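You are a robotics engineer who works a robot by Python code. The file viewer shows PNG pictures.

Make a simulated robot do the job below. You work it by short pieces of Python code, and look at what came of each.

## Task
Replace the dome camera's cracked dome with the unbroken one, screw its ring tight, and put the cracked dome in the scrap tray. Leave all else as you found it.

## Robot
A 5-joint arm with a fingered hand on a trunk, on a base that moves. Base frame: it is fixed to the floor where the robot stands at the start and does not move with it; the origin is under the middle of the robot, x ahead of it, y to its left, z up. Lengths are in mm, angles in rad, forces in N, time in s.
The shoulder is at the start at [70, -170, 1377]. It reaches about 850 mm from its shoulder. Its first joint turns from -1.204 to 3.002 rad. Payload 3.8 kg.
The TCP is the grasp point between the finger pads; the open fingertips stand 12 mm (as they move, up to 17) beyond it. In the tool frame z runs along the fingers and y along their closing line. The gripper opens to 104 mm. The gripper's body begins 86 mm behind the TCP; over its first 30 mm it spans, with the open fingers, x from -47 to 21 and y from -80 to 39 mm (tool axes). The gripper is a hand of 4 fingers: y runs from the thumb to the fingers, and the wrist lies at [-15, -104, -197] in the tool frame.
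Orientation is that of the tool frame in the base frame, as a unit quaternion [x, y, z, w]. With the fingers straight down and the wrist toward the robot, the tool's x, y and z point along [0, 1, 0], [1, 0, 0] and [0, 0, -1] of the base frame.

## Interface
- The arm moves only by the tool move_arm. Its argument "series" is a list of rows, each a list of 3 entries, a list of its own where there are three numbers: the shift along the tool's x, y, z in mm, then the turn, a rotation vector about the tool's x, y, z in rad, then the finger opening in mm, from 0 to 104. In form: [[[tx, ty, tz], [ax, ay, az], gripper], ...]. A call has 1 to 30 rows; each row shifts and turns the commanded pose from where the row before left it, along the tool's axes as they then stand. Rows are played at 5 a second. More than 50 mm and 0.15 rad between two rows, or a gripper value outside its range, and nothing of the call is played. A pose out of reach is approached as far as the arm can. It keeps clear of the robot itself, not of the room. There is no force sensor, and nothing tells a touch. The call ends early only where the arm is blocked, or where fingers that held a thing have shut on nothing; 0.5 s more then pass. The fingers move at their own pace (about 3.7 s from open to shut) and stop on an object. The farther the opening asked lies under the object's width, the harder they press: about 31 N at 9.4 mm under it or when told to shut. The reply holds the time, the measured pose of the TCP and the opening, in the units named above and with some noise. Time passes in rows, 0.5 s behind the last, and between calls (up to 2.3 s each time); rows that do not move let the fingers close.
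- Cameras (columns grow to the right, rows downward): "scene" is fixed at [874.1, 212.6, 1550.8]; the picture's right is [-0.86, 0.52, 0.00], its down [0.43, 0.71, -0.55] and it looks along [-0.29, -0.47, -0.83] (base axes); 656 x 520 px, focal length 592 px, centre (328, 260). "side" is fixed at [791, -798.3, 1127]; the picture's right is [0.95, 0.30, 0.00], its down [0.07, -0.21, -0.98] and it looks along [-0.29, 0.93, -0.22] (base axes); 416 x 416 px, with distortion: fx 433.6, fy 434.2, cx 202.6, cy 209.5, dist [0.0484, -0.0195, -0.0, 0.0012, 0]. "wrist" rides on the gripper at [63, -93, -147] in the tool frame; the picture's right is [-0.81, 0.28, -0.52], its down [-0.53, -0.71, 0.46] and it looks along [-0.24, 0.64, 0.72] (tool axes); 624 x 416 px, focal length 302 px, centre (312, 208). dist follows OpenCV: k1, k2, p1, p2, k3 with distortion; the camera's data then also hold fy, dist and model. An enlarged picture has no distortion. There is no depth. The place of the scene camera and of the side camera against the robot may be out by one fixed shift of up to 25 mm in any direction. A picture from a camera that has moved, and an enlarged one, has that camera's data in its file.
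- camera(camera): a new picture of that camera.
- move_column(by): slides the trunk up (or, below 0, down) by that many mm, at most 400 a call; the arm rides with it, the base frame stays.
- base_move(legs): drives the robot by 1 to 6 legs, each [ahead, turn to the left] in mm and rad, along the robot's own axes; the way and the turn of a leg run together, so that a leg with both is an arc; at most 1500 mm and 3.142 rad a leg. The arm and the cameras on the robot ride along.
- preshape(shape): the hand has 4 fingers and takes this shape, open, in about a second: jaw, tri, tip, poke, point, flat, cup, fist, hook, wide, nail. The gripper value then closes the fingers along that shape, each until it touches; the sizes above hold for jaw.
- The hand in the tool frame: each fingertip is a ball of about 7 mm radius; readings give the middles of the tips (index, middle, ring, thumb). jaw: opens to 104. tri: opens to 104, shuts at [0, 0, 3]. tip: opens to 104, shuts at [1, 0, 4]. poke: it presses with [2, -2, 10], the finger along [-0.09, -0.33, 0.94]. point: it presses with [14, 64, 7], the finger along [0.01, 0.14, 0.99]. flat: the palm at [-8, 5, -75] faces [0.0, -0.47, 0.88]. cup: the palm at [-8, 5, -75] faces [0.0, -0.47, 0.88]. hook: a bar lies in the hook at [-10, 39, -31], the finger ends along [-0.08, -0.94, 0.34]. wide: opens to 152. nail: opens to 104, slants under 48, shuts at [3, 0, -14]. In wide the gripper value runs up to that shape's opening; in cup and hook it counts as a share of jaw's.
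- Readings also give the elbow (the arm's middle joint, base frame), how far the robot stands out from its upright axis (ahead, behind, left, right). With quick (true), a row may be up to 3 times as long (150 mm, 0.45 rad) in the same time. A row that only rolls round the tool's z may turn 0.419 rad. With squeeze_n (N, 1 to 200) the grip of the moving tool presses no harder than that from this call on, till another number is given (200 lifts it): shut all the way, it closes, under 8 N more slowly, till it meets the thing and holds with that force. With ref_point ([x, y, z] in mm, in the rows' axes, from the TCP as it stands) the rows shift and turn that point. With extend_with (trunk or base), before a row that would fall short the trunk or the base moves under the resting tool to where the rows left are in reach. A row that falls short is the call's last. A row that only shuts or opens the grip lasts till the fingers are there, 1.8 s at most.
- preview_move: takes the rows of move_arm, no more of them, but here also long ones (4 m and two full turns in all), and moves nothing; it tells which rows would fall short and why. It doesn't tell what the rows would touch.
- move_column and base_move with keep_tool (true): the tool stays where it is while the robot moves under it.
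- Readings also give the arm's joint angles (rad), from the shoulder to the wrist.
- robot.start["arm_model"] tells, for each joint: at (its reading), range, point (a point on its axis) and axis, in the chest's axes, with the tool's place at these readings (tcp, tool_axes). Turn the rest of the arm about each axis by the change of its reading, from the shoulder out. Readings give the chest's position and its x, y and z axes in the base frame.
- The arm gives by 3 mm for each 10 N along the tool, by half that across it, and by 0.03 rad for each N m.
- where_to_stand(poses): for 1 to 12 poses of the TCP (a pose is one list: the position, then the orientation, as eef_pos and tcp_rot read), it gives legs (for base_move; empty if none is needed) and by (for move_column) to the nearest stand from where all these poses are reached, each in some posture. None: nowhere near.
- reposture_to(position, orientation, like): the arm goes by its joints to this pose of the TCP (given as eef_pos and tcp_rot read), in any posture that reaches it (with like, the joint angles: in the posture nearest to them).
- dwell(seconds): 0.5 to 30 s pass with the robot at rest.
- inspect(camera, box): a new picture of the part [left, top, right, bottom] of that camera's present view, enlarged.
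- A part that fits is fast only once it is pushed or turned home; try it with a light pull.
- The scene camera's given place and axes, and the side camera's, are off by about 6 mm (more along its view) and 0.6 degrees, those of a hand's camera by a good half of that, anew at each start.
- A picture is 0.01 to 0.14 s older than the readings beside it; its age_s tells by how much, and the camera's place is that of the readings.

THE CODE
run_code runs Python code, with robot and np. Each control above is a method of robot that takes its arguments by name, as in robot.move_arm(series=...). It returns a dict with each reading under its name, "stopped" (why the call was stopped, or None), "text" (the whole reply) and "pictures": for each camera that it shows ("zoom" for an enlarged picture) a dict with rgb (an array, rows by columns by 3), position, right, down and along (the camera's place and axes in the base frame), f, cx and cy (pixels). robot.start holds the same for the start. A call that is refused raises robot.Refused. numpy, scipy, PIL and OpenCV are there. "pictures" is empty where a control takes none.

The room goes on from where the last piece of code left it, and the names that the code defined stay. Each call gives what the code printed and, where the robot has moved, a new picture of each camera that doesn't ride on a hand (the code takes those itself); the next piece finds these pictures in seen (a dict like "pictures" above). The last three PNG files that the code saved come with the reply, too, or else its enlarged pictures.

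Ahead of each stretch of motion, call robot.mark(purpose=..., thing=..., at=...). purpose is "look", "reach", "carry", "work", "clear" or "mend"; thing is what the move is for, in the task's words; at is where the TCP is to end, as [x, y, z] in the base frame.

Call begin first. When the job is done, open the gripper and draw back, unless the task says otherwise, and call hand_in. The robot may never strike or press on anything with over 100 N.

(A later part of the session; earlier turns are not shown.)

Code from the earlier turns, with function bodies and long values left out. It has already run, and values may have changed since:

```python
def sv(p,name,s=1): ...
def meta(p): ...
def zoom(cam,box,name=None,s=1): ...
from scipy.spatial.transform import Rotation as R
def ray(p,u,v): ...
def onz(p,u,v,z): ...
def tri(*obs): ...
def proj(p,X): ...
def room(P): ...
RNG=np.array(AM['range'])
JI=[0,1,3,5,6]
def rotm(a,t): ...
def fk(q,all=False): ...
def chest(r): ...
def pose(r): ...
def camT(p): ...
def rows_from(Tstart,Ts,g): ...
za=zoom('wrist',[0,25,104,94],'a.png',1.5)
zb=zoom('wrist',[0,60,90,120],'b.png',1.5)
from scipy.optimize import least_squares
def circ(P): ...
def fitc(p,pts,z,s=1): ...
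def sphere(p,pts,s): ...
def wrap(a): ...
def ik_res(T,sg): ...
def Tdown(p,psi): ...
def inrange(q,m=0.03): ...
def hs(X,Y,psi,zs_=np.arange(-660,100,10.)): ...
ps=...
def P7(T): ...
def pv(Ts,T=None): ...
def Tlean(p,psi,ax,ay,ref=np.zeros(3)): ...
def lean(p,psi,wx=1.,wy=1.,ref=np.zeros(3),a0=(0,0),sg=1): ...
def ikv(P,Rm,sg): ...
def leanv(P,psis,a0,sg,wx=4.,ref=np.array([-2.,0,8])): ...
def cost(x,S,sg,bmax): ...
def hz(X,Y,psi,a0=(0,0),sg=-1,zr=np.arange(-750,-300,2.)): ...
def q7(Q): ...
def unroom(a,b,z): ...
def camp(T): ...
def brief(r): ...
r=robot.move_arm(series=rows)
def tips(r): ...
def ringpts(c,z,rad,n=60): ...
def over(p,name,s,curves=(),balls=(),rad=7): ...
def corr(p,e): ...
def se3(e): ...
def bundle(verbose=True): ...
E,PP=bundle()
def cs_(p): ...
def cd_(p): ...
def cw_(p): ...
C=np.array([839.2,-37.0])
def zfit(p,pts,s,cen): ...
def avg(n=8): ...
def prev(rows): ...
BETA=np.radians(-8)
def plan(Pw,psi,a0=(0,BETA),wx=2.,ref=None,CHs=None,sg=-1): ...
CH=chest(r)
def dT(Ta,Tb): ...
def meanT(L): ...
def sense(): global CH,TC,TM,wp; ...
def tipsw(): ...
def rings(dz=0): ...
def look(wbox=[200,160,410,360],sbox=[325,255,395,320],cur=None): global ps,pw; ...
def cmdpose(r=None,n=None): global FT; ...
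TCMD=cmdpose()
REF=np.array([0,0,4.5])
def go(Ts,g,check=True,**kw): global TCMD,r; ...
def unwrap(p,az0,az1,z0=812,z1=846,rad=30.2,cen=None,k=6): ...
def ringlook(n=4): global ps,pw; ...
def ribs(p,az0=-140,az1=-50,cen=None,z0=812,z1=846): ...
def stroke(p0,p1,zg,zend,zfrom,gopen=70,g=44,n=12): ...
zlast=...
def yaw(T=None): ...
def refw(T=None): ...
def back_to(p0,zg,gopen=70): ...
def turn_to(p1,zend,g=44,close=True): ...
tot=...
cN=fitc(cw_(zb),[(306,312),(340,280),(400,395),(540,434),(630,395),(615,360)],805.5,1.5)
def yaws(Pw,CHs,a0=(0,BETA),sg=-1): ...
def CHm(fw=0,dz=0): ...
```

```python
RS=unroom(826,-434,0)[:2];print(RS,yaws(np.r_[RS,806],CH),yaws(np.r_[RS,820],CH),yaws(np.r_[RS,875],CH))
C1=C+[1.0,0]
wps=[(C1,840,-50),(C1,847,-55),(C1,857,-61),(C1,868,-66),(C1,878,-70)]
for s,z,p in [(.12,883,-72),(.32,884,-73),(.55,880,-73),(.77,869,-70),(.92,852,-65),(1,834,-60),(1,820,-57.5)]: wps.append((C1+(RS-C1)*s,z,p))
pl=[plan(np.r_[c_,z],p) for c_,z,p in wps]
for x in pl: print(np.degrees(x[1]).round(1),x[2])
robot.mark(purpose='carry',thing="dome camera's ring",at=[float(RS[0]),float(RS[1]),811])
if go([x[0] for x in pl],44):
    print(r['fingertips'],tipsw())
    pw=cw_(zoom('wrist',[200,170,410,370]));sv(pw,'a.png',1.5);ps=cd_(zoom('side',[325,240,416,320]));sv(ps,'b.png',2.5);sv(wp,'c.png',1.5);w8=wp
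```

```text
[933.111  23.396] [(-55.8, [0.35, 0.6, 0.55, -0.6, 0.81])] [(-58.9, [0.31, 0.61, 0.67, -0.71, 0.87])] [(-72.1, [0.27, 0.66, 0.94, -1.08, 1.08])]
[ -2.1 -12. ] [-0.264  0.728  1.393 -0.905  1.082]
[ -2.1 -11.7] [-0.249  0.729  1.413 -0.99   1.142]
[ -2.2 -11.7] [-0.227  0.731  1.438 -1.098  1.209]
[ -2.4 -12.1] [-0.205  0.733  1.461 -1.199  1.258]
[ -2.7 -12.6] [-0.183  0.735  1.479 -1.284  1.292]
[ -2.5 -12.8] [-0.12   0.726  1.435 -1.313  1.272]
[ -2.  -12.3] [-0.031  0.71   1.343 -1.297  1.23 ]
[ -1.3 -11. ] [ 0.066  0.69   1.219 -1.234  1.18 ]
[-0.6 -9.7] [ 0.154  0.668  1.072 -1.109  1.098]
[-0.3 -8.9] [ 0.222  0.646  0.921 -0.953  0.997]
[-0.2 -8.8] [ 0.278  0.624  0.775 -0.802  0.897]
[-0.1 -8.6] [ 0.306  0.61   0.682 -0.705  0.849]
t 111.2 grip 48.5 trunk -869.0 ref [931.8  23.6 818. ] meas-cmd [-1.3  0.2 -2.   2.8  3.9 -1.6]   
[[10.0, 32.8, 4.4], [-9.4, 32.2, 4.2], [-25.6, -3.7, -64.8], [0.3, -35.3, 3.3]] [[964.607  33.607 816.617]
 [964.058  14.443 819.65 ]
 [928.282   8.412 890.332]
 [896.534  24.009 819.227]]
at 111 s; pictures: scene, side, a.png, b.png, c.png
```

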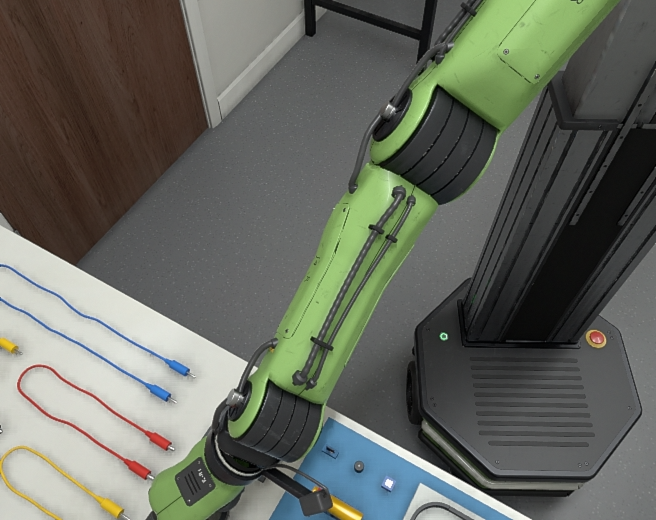

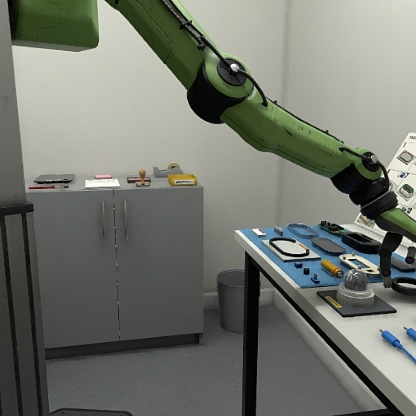

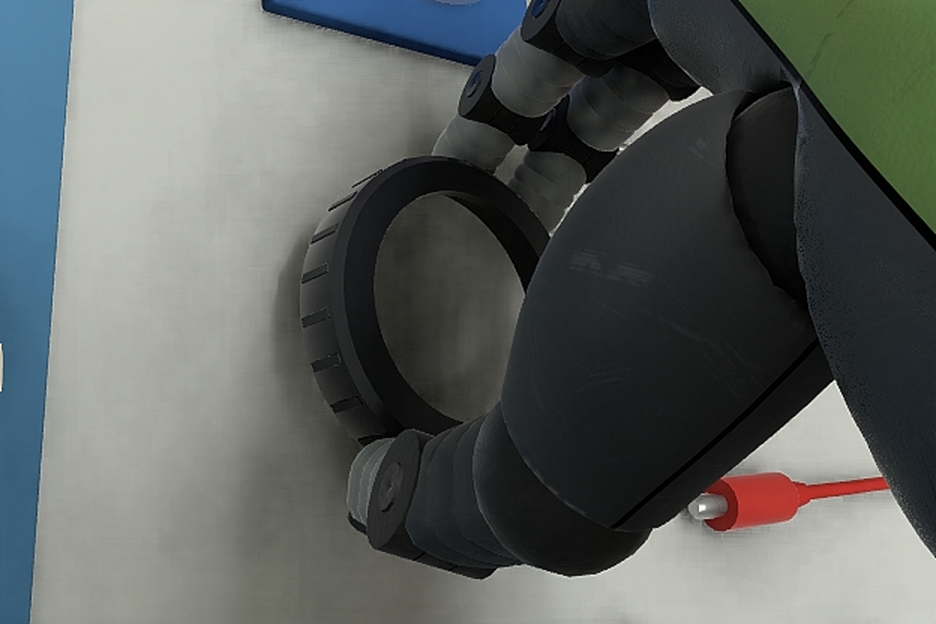

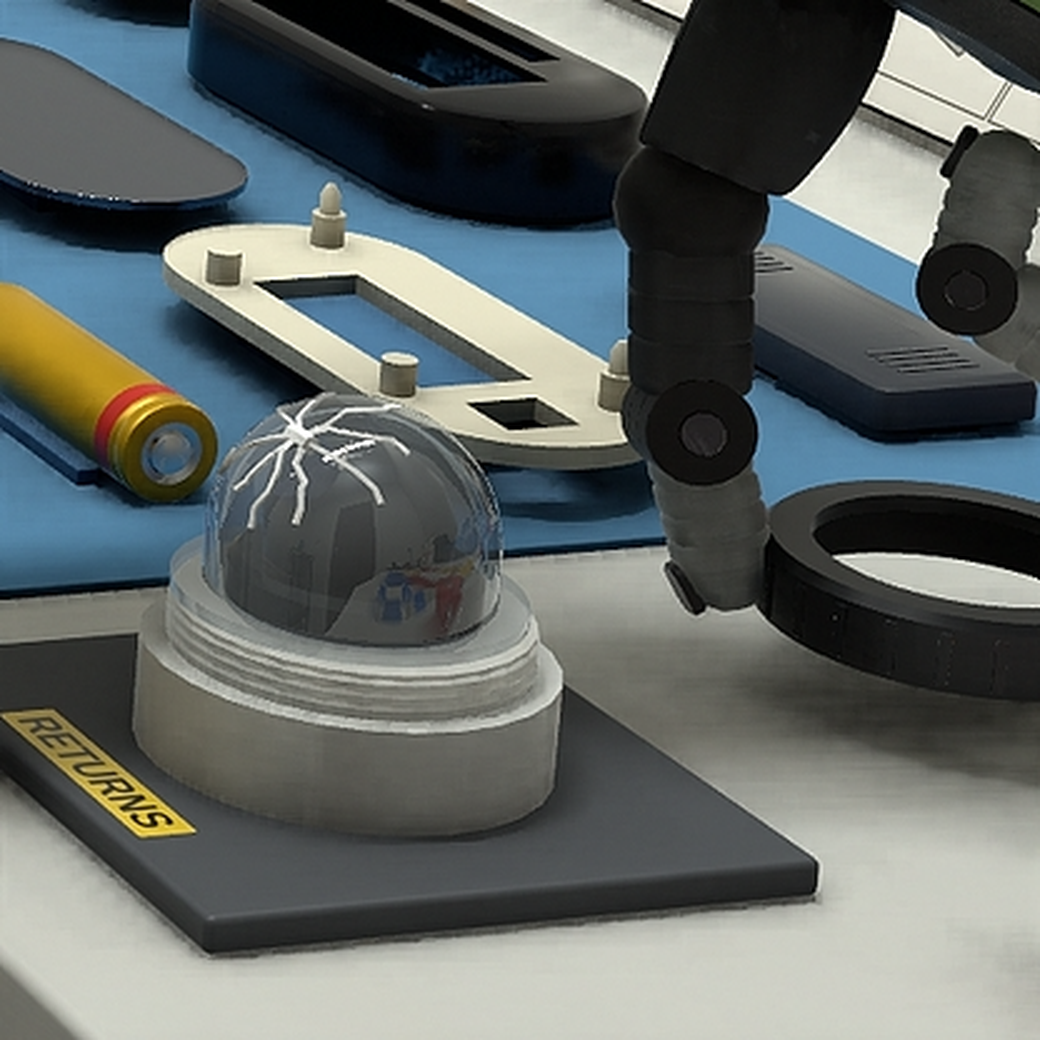

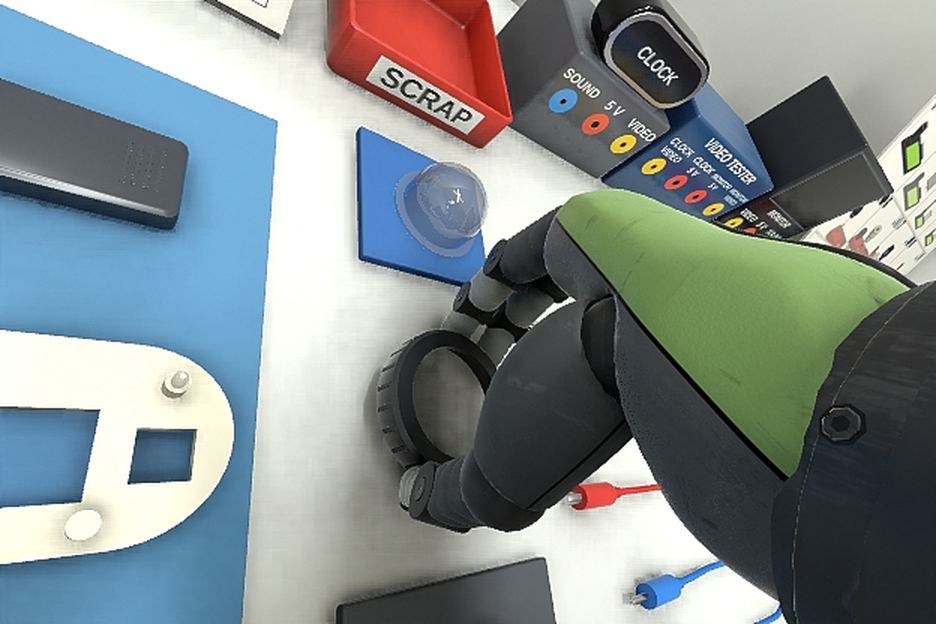

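```python
n8=zoom('wrist',[205,80,370,190],'a.png',1.5);t8=zoom('wrist',[200,0,365,110],'b.png',1.5);s8=zoom('side',[331,263,381,313],'c.png',2.5)
p=cd_(zoom('side',[325,240,416,320]))
for n,uv in (('c1',(209,952)),('c3',(819,897))):
    o,d=ray(p,uv[0]/2.5,uv[1]/2.5);t=(PP[n][:2]-o[:2])@d[:2]/(d[:2]@d[:2]);print(n,o+t*d)
```

```text
c1 [ 820.704 -101.907  799.244]
c3 [904.615 -55.679 798.478]
at 111 s; pictures: a.png, b.png, c.png
```

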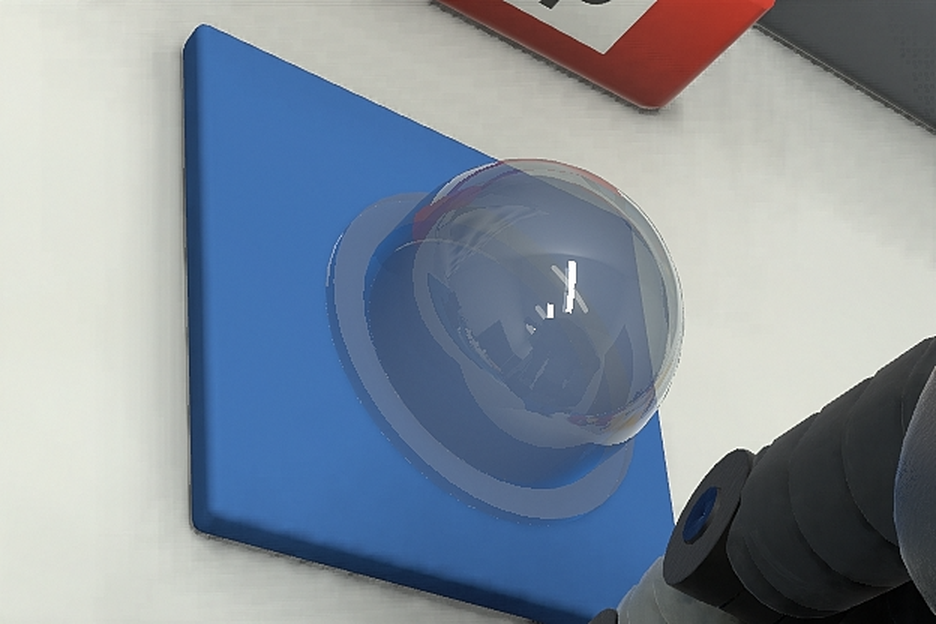

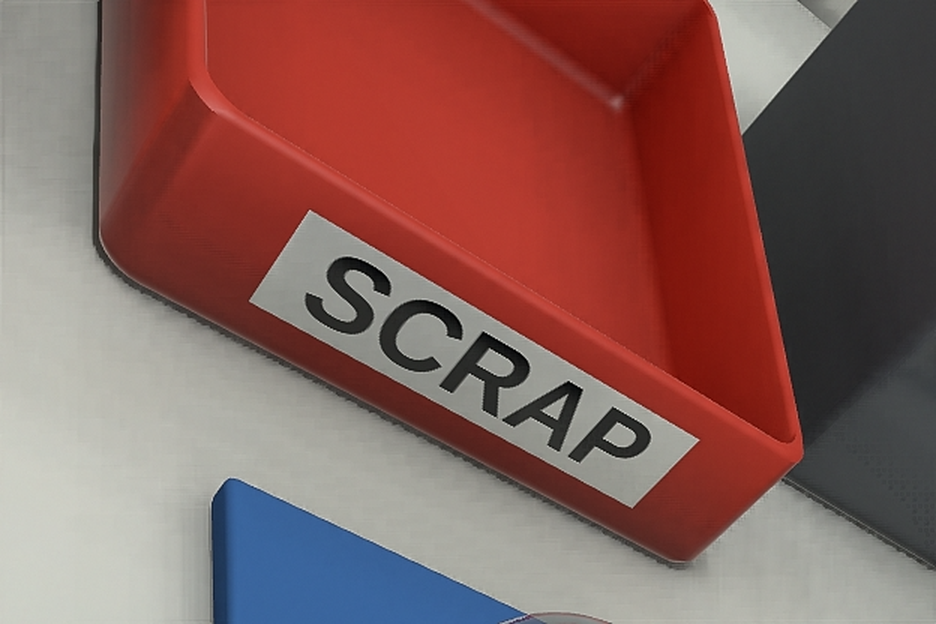

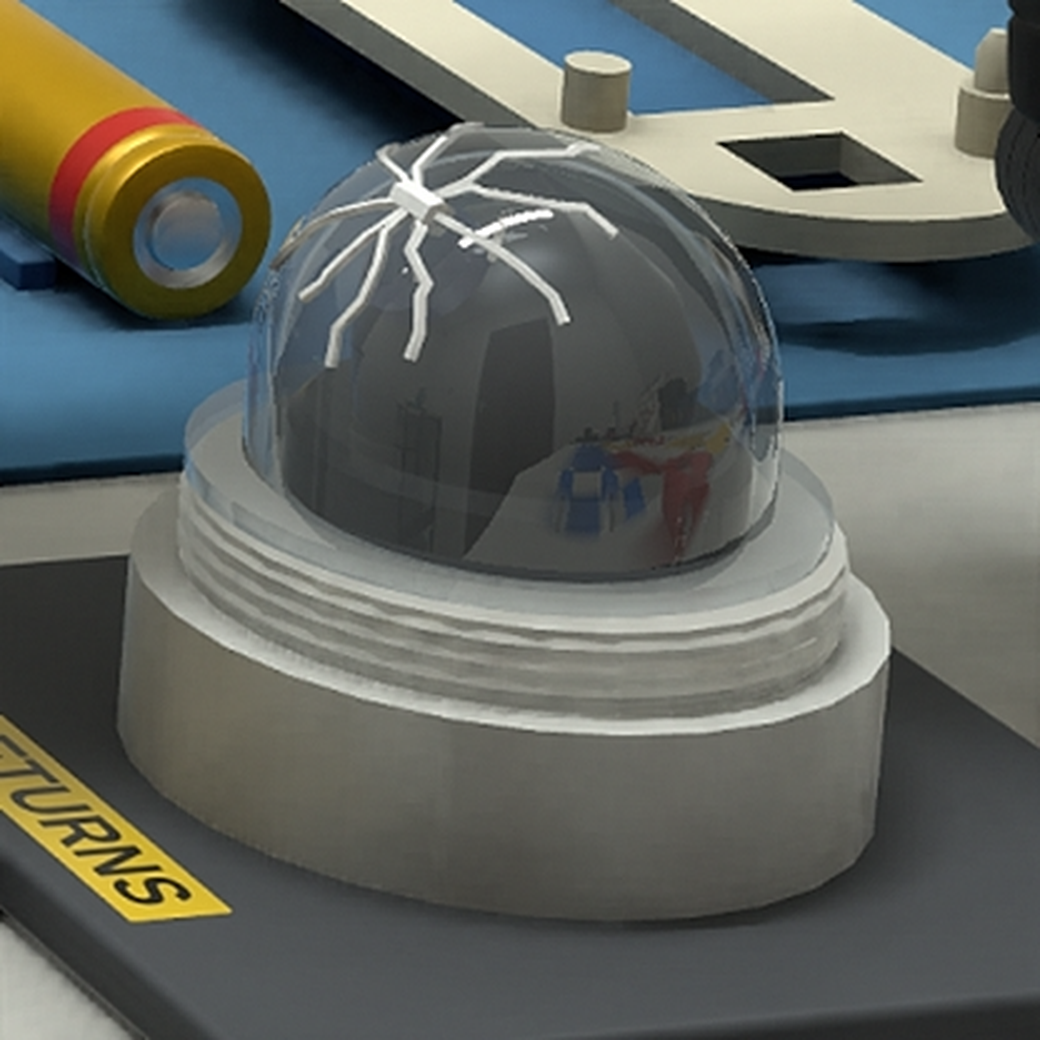

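```python
print('neck top',zfit(cd_(s8),[(182,488),(230,543),(330,587),(450,617),(600,632),(720,626),(810,597),(846,555)],2.5,C))
for n,(u8,u5,p5) in dict(l1=((309,210),(225,350),za),l2=((250,301),(216,411),za),l3=((698,440),(594,475),za),l4=((634,508),(583,532),za),rimR=((800,452),(691,484),za),rimL=((197,88),(122,287),za),rimBR=((712,2),(692,291),za),floorBR=((618,103),(657,363),za)).items():
    X,e=tri((cw_(t8),u8[0]/1.5,u8[1]/1.5),(cw_(p5),u5[0]/1.5,u5[1]/1.5));print(n,X,room(X),e)
for n,(u8,u5) in dict(p1=((203,27),(212,188)),p4=((206,513),(167,379)),p2=((632,222),(678,333))).items():
    X,e=tri((cw_(n8),u8[0]/1.5,u8[1]/1.5),(cw_(zb),u5[0]/1.5,u5[1]/1.5));print(n,X,room(X),e)
for z in (803,804,805,806): print(z,fitc(cw_(n8),[(420,193),(365,207),(334,280),(360,378),(440,476),(550,519),(612,497),(633,445)],z,1.5))
robot.mark(purpose='carry',thing="dome camera's ring",at=[float(RS[0]),float(RS[1]),812])
pl=[plan(np.r_[RS,z],p)[0] for z,p in [(814,-57),(810,-56.5),(808,-56.2)]]
go(pl,44);print(r['fingertips'],tipsw())
ps=cd_(zoom('side',[366,265,416,315]));sv(ps,'a.png',2)
```

```text
neck top [827.535  26.365]
l1 [1071.036  131.583  823.912] [ 999. -407.] [0.5, 0.5]
l2 [1071.426  131.513  807.042] [ 999. -407.] [0.4, 0.4]
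l3 [1105.381   70.486  823.71 ] [ 999. -477.] [0.2, 0.2]
l4 [1105.861   70.054  806.79 ] [1000. -477.] [0.2, 0.2]
rimR [1118.916   55.801  828.12 ] [1004. -496.] [0.3, 0.3]
rimL [1063.866  148.998  829.482] [1001. -388.] [0.3, 0.3]
rimBR [1217.816  111.518  828.604] [1117. -496.] [0.2, 0.2]
floorBR [1213.949  113.58   804.308] [1115. -492.] [0.1, 0.1]
p1 [1040.889  117.669  805.156] [ 966. -404.] [0.6, 0.6]
p4 [976.732  82.116 803.3  ] [ 893. -404.] [0.6, 0.6]
p2 [1077.981   52.357  805.143] [ 967. -479.] [0.5, 0.5]
803 (array([1034.24 ,   60.983]), np.float64(26.28), np.float64(0.16))
804 (array([1033.04,   61.25]), np.float64(26.12), np.float64(0.16))
805 (array([1031.84 ,   61.517]), np.float64(25.95), np.float64(0.16))
806 (array([1030.64 ,   61.783]), np.float64(25.78), np.float64(0.16))
t 112.3 grip 48.8 trunk -869.0 ref [933.9  23.9 809.5] meas-cmd [ 0.9  0.3  2.4  5.6 -3.  -3.5] CMD CHECK [-0.2  0.2 -0.9  0.4 -0.   0.1]  
[[9.0, 33.1, 3.5], [-9.4, 32.2, 4.2], [-25.6, -3.7, -64.8], [0.3, -35.3, 3.3]] [[966.735  33.76  809.385]
 [966.253  15.416 811.15 ]
 [930.302   7.762 881.586]
 [898.548  23.589 810.536]]
at 112 s; pictures: scene, side, a.png
```

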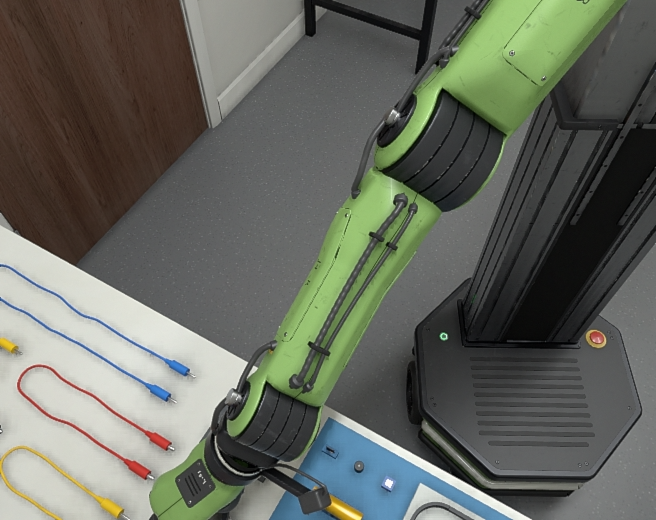

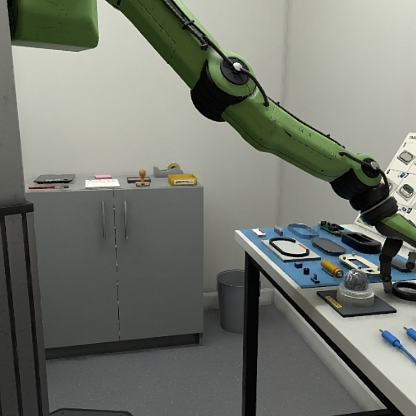

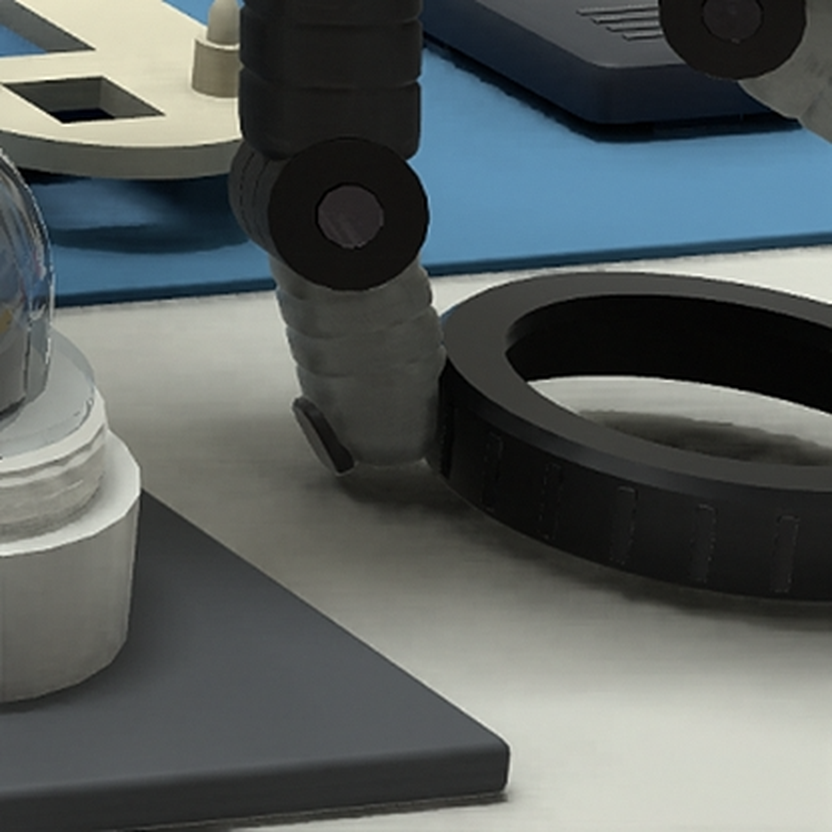

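```python
cen=(TM@np.r_[0,-1.2,4.5,1])[:2];print(cen)
print('bottom',zfit(ps,[(443,475),(500,528),(600,570),(700,590),(800,600)],2,cen))
for z in (799,801,803,805): print(z,[round(float(np.linalg.norm(onz(ps,u/2,v/2,z)[:2]-cen)),1) for u,v in [(443,475),(500,528),(600,570),(700,590),(800,600)]])
print('top',zfit(ps,[(448,340),(490,290),(600,271),(720,279),(820,296),(500,408),(600,450),(700,470),(820,480)],2,cen))
```

```text
[932.653  23.918]
bottom [800.843  27.083]
799 [26.3, 24.5, 23.5, 22.2, 22.4]
801 [27.0, 27.7, 28.1, 27.2, 27.0]
803 [28.6, 31.3, 32.8, 32.1, 31.6]
805 [31.0, 35.3, 37.5, 37.1, 36.4]
top [815.246  29.239]
at 112 s; pictures: none, as the robot has not moved
```

```python
go([plan(np.r_[RS,805.3],-55.8)[0]],44)
TREST=TM.copy();print(tipsw())
robot.mark(purpose='clear',thing="dome camera's ring",at=[float(RS[0]),float(RS[1]),845])
pl=[plan(np.r_[RS,z],p)[0] for z,p in [(812,-57),(824,-60),(842,-64)]]
go([TCMD]+pl,72)
ps=cd_(zoom('side',[366,265,416,315]));sv(ps,'a.png',2)
pw=cw_(zoom('wrist',[190,200,370,370]));over(pw,'b.png',1.5,[ringpts(RS,810.6,28.4),ringpts(RS,810.6,21.8),ringpts(RS,799,30)]);pw_rest=pw;ps_rest=ps
for p in (-80,-90,-100,-110):
    for be in (0,-3): print(p,be,np.degrees(plan(np.r_[C,838.3],p,a0=(0,np.radians(be)))[1]))
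```

```text
t 112.8 grip 48.8 trunk -869.0 ref [935.6  23.8 808.8] meas-cmd [ 2.4  0.4  3.5  3.9 -6.7 -1.1]   
[[967.542  35.158 808.371]
 [968.061  15.577 810.529]
 [931.953   7.65  880.854]
 [900.285  23.126 809.688]]
t 114.9 grip 68.5 trunk -869.0 ref [931.4  21.6 841. ] meas-cmd [-1.7 -1.8 -1.   1.1 -0.5 -2.3]   
-80 0 [-1.866 -0.984]
-80 -3 [-1.335 -4.111]
-90 0 [-1.219 -0.451]
-90 -3 [-0.823 -3.54 ]
-100 0 [-0.806 -0.166]
-100 -3 [-0.54 -3.26]
-110 0 [-0.681 -0.023]
-110 -3 [-0.546 -3.17 ]
at 115 s; pictures: scene, side, a.png, b.png
```

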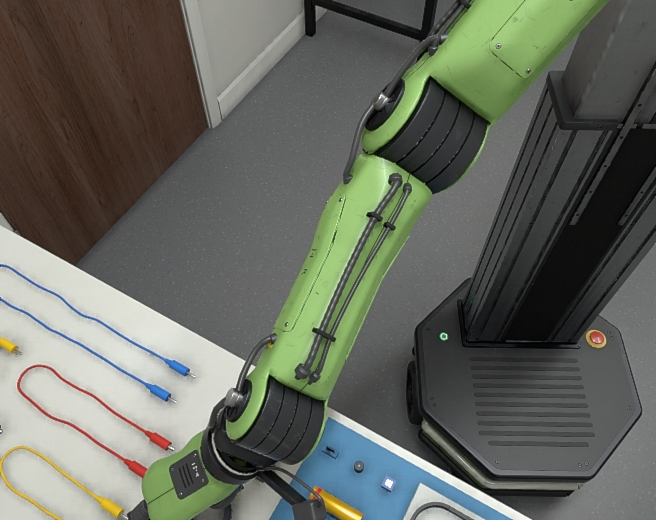

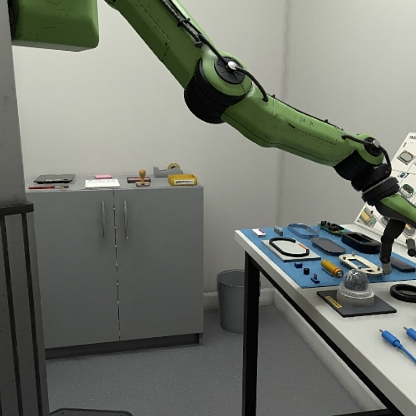

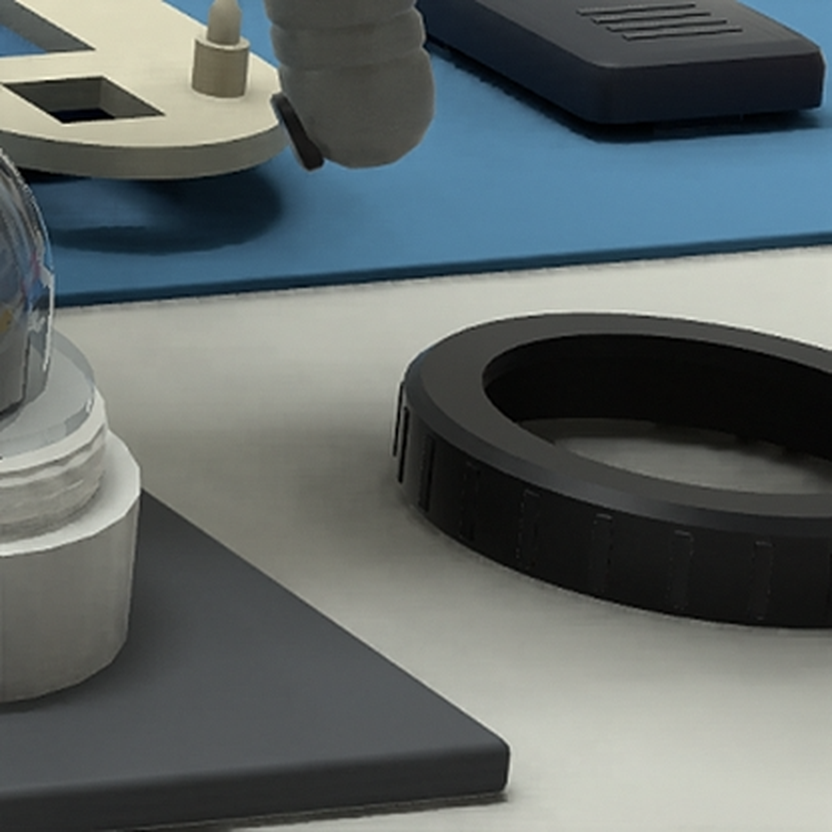

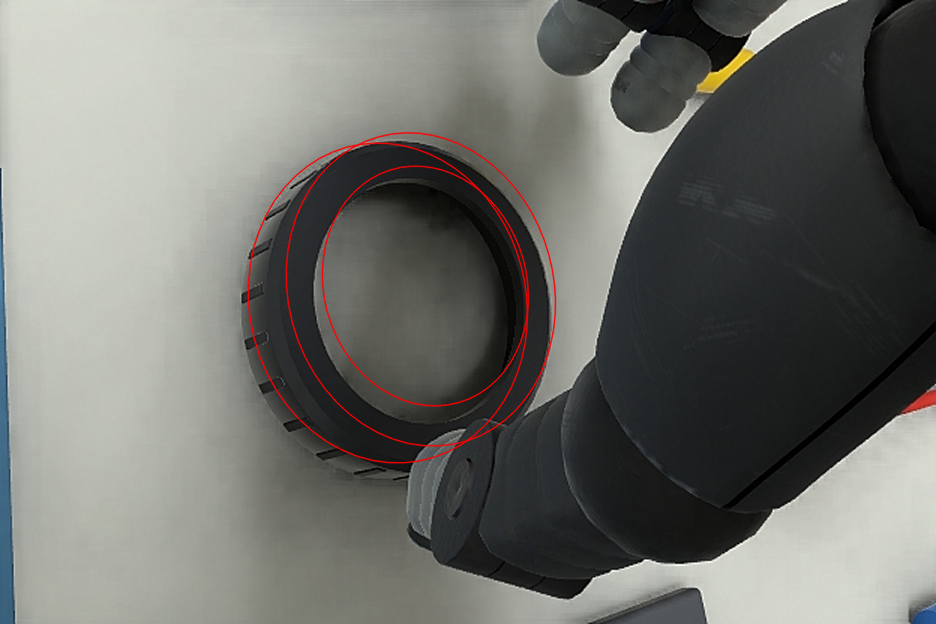

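```python
print('ring wrist',fitc(pw_rest,[(314,290),(335,212),(400,179),(475,205),(523,300),(505,385),(430,423),(355,390)],811,1.5))
print('ring side',fitc(ps_rest,[(412,380),(470,330),(580,312),(720,321),(820,343),(470,440),(560,480),(680,504),(820,514)],810.6,2))
CD=C+[-0.7,0]
wps=[(.05,860,-68,-7),(.2,875,-73,-6),(.45,884,-79,-5),(.72,886,-85,-3),(.92,881,-91,-2),(1,870,-96,-1),(1,858,-99,0),(1,848,-100,0),(1,843,-100,0)]
pl=[plan(np.r_[RS+(CD-RS)*s,z],p,a0=(0,np.radians(be))) for s,z,p,be in wps]
for x in pl: print(np.degrees(x[1]).round(1),x[2])
robot.mark(purpose='reach',thing='cracked dome',at=[float(CD[0]),float(CD[1]),844])
go([x[0] for x in pl],58);print(r['fingertips'],tipsw())
def domec(c_,z0=827.5): return [ringpts(c_,z0,26),ringpts(c_,z0+11.3,20.6)]
look(cur=domec(CD)+[ringpts(C,804.2,30)])
```

```text
ring wrist (array([929.804,  23.899]), np.float64(21.97), np.float64(0.38))
ring side (array([930.697,  24.075]), np.float64(28.51), np.float64(0.88))
[-0.4 -8.1] [ 0.233  0.651  0.934 -0.995  1.04 ]
[-1.  -8.4] [ 0.162  0.673  1.08  -1.138  1.148]
[-1.8 -8.6] [ 0.07   0.692  1.229 -1.279  1.285]
[-3.  -7.2] [-0.032  0.707  1.358 -1.374  1.447]
[-3.6 -5. ] [-0.095  0.706  1.418 -1.425  1.591]
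[-3.2 -2.5] [-0.111  0.692  1.406 -1.423  1.695]
[-2.3 -0.6] [-0.098  0.675  1.36  -1.391  1.748]
[-1.5 -0.3] [-0.082  0.66   1.315 -1.363  1.755]
[-1.1 -0.2] [-0.077  0.654  1.295 -1.345  1.753]
t 117.1 grip 57.8 trunk -869.0 ref [838.2 -37.5 842.8] meas-cmd [-0.3 -0.5 -0.2  0.2 -0.6 -0.7]   
[[9.3, 36.7, 4.1], [-8.6, 36.0, 4.6], [-25.2, -7.3, -54.6], [0.1, -36.5, 2.8]] [[871.588 -55.275 843.918]
 [859.023 -68.045 843.473]
 [815.103 -50.189 901.846]
 [811.267 -12.778 843.766]]
at 117 s; pictures: scene, side, a.png, b.png
```

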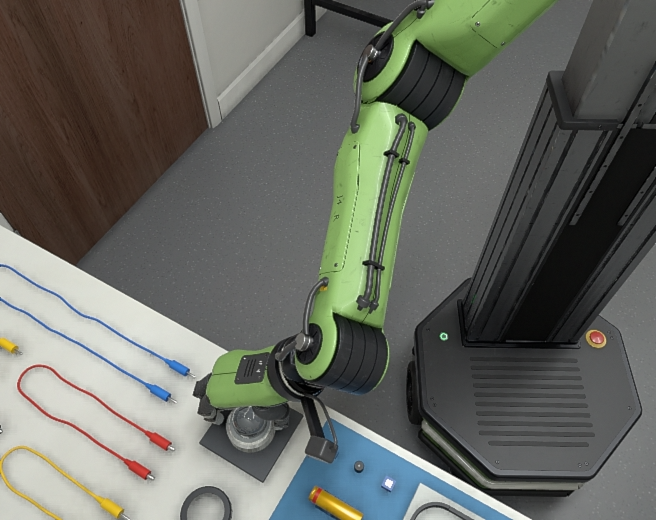

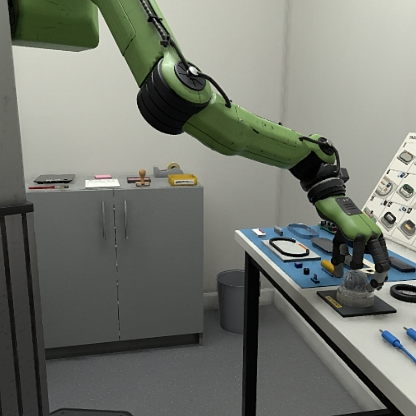

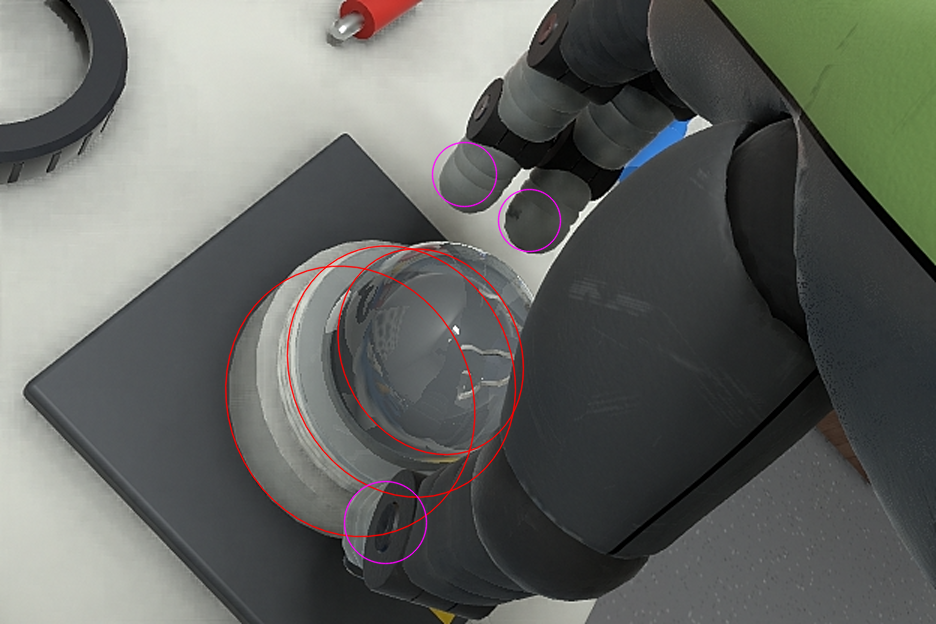

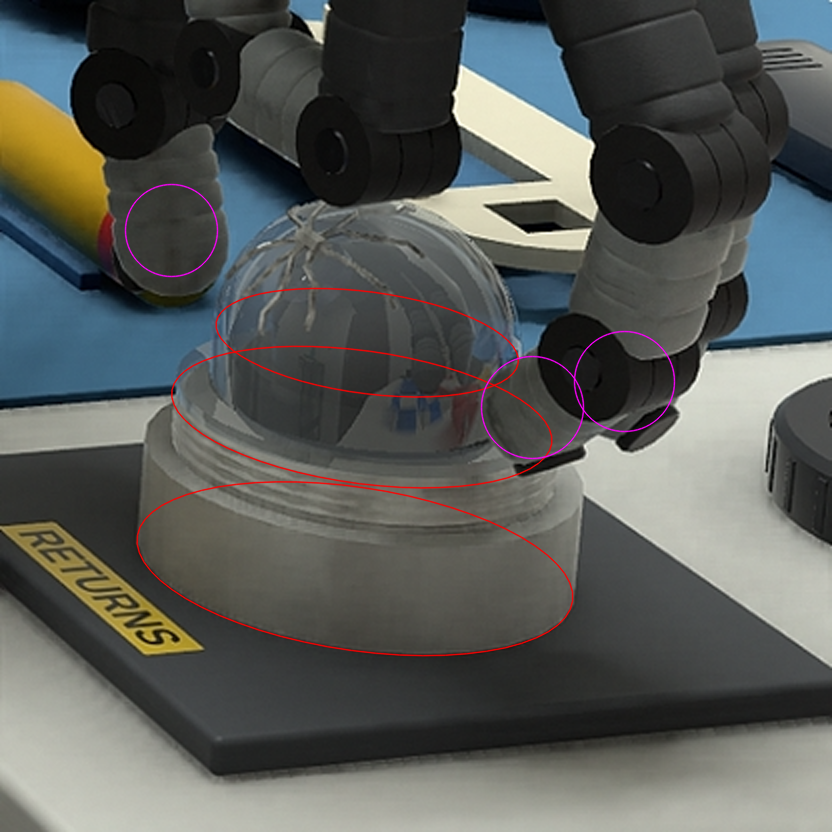

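```python
T=plan(np.r_[CD,839.3],-100,a0=(0,0))[0]
go([T,T],[54,0],squeeze_n=8);print(r['fingertips'],tipsw())
look(cur=domec(CD)+[ringpts(C,804.2,30)])
for fw in (140,160,180):
    for dz in (-200,-250,-300,-350): print(fw,dz,yaws(unroom(1054,-437,815),CHm(fw,dz),a0=(0,0)))
for fw in (0,160):
    for dz in (-50,-100,-150,-200,-250,-300): print('pad',fw,dz,yaws(np.r_[1031,62,816],CHm(fw,dz),a0=(0,0)))
sb=cs_(zoom('scene',[390,270,656,500],'c.png',1.5))
```

```text
t 118.9 grip 35.9 trunk -869.0 ref [839.8 -37.1 838.9] meas-cmd [ 1.3 -0.1 -0.4 -0.8  0.6 -0.7]   
[[9.1, 25.4, 3.7], [-9.1, 23.6, 4.2], [-25.4, -7.0, -60.6], [0.7, -26.0, 3.2]] [[864.659 -47.463 840.011]
 [851.078 -59.714 839.563]
 [816.938 -50.29  903.958]
 [820.997 -19.065 839.762]]
140 -200 [(-83.1, [0.85, 0.8, 0.39, -0.98, 0.92])]
140 -250 [(-88.7, [0.83, 0.83, 0.59, -1.21, 0.99])]
140 -300 [(-90.8, [0.86, 0.86, 0.71, -1.36, 0.98])]
140 -350 [(-90.3, [0.91, 0.89, 0.79, -1.47, 0.92])]
160 -200 [(-91.3, [0.76, 0.81, 0.52, -1.12, 1.07])]
160 -250 [(-96.2, [0.77, 0.85, 0.66, -1.31, 1.12])]
160 -300 [(-98.0, [0.8, 0.88, 0.76, -1.46, 1.1])]
160 -350 [(-97.3, [0.86, 0.91, 0.85, -1.56, 1.03])]
180 -200 [(-99.2, [0.7, 0.83, 0.59, -1.22, 1.21])]
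180 -250 [(-103.8, [0.73, 0.86, 0.71, -1.41, 1.23])]
180 -300 [(-105.5, [0.77, 0.9, 0.8, -1.55, 1.21])]
180 -350 [(-104.5, [0.82, 0.93, 0.88, -1.65, 1.15])]
pad 0 -50 []
pad 0 -100 []
pad 0 -150 [(-76.5, [0.74, 0.71, 0.48, -0.93, 0.93])]
pad 0 -200 [(-83.0, [0.71, 0.74, 0.7, -1.18, 1.02])]
pad 0 -250 [(-86.7, [0.73, 0.77, 0.82, -1.36, 1.04])]
pad 0 -300 [(-88.2, [0.78, 0.8, 0.91, -1.49, 1.02])]
pad 160 -50 [(-117.6, [0.42, 0.71, 0.54, -1.17, 1.69])]
pad 160 -100 [(-137.2, [0.56, 0.75, 0.5, -1.43, 1.87])]
pad 160 -150 [(-151.7, [0.69, 0.78, 0.46, -1.62, 2.0])]
pad 160 -200 [(-162.3, [0.78, 0.82, 0.47, -1.8, 2.09])]
pad 160 -250 [(-169.1, [0.84, 0.87, 0.52, -1.95, 2.13])]
pad 160 -300 []
at 119 s; pictures: scene, side, a.png, b.png, c.png
```

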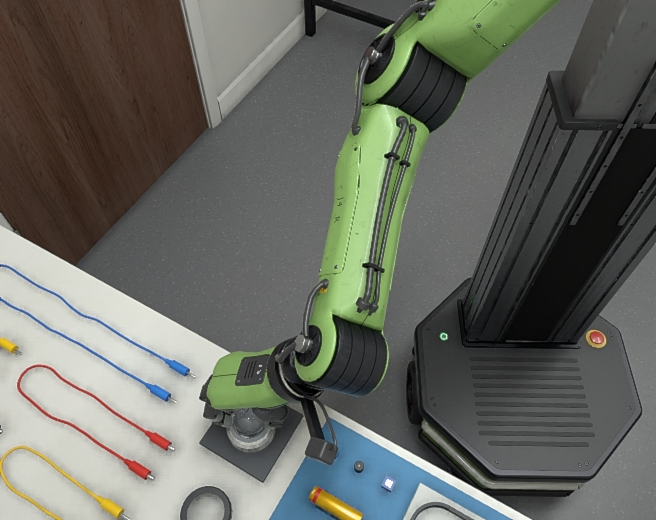

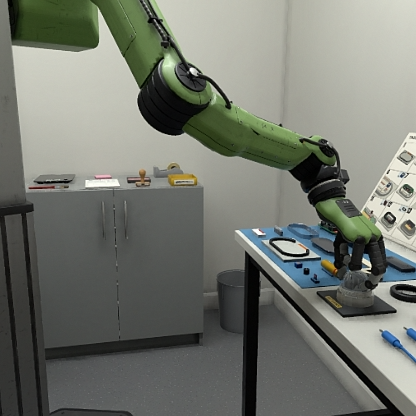

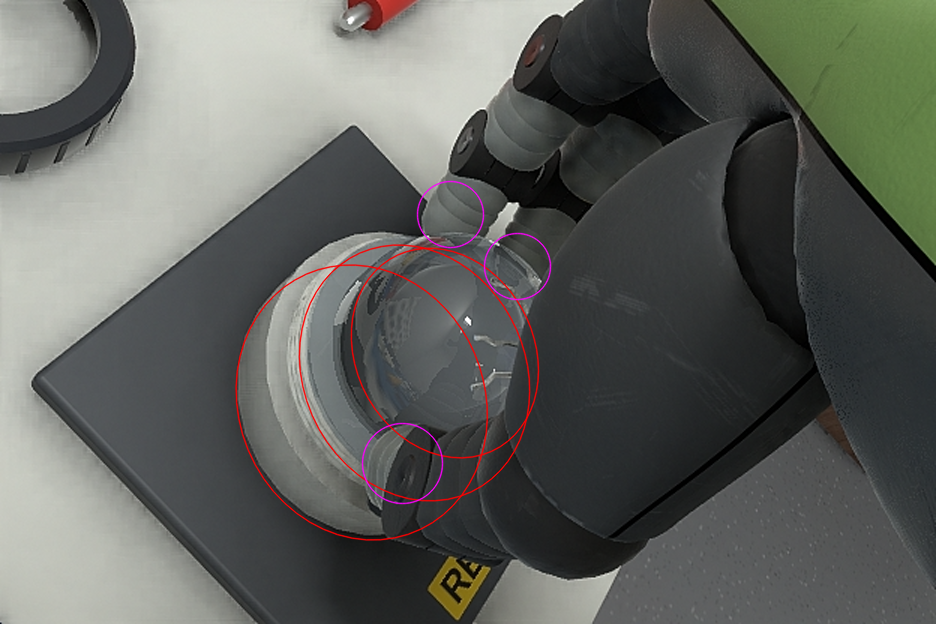

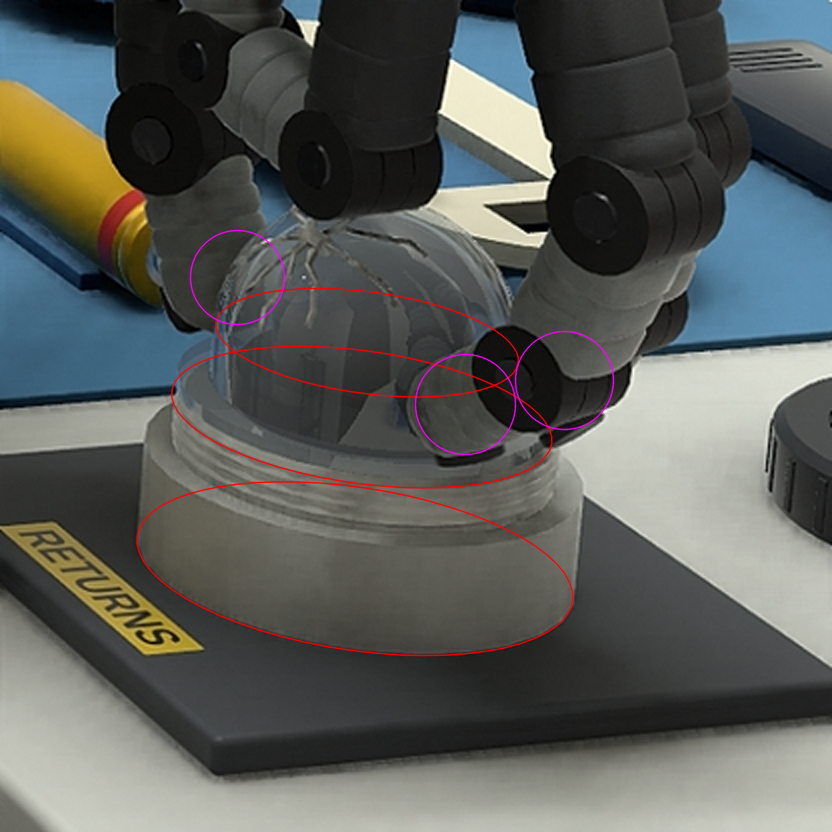

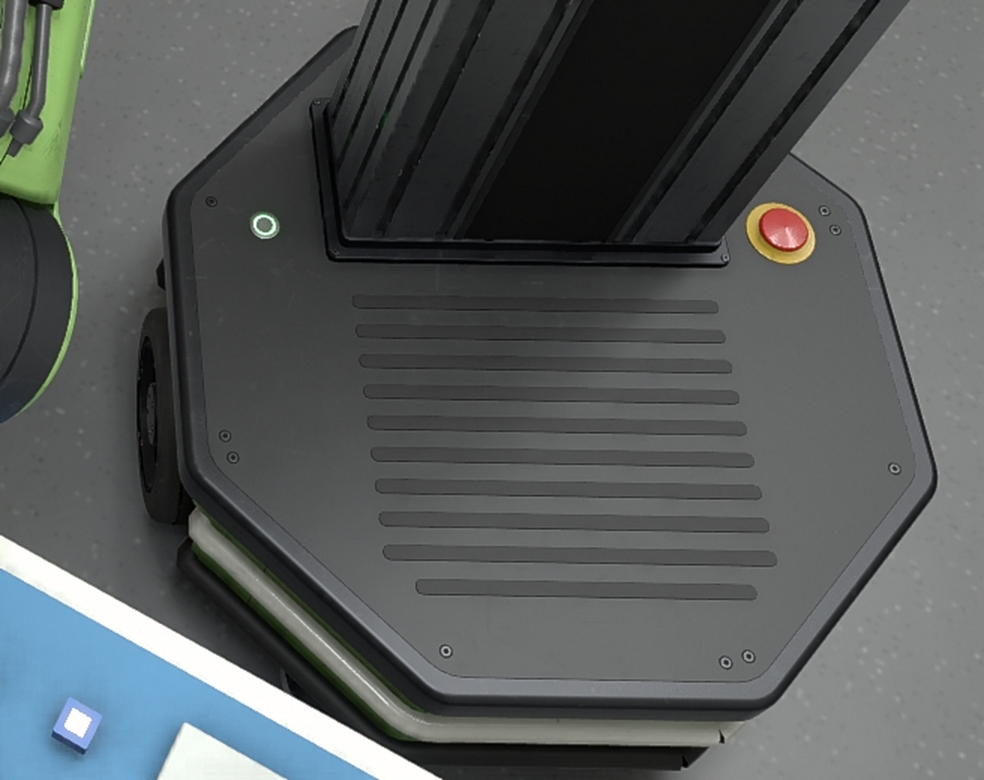

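```python
FW=160;DZ=-210;TR=unroom(1054,-437,815)
pT=yaws(TR,CHm(FW,DZ),a0=(0,0))[0][0];P1=TR-CH[:3,0]*FW-[0,0,DZ];print(pT,P1,room(P1))
C1=C+[-0.5,0]
wps=[(0,843),(0,850),(0,860),(0,872),(.04,888),(.14,908),(.3,932),(.48,957),(.66,981),(.82,1002),(.94,1017),(1,P1[2])]
pl=[plan(np.r_[C1+(P1[:2]-C1)*s,z],-100+(pT+100)*s,a0=(0,0)) for s,z in wps]
for x in pl: print(np.degrees(x[1]).round(1),x[2])
robot.mark(purpose='carry',thing='cracked dome',at=[float(x) for x in TR+[0,0,4.5]])
if go([x[0] for x in pl],0):
    print(r['fingertips'])
    sv(wp,'a.png',1.5);sE=zoom('side',[331,263,381,313],'b.png',2);tE=zoom('scene',[215,395,291,455],'c.png',1.5)
```

```text
-92.6 [1048.299   -3.377 1025.046] [ 914. -513.]
[-1.2 -0.2] [-0.076  0.654  1.294 -1.344  1.753]
[-1.7 -0.4] [-0.083  0.663  1.322 -1.37   1.755]
[-2.4 -0.6] [-0.093  0.675  1.361 -1.408  1.758]
[-3.3 -1. ] [-0.101  0.689  1.405 -1.452  1.759]
[-4.4 -2.2] [-0.077  0.707  1.418 -1.5    1.725]
[-5.2 -5.1] [ 0.006  0.724  1.366 -1.544  1.627]
[-4.7 -8.5] [ 0.145  0.743  1.242 -1.554  1.479]
[-3.5 -9.6] [ 0.295  0.763  1.091 -1.515  1.346]
[-2.1 -8.3] [ 0.444  0.782  0.93  -1.434  1.239]
[-0.9 -5.4] [ 0.583  0.799  0.77  -1.329  1.159]
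[-0.2 -2.1] [ 0.695  0.811  0.632 -1.222  1.107]
[0. 0.] [ 0.755  0.818  0.558 -1.161  1.083]
t 121.8 grip 35.9 trunk -869.0 ref [1046.8   -3.1 1024.8] meas-cmd [-1.5  0.3 -0.2  0.3  4.5 -2.6]   
[[9.3, 23.8, 3.8], [-9.1, 23.6, 4.2], [-25.3, -3.9, -65.4], [0.7, -26.0, 3.2]]
at 122 s; pictures: scene, side, a.png, b.png, c.png
```

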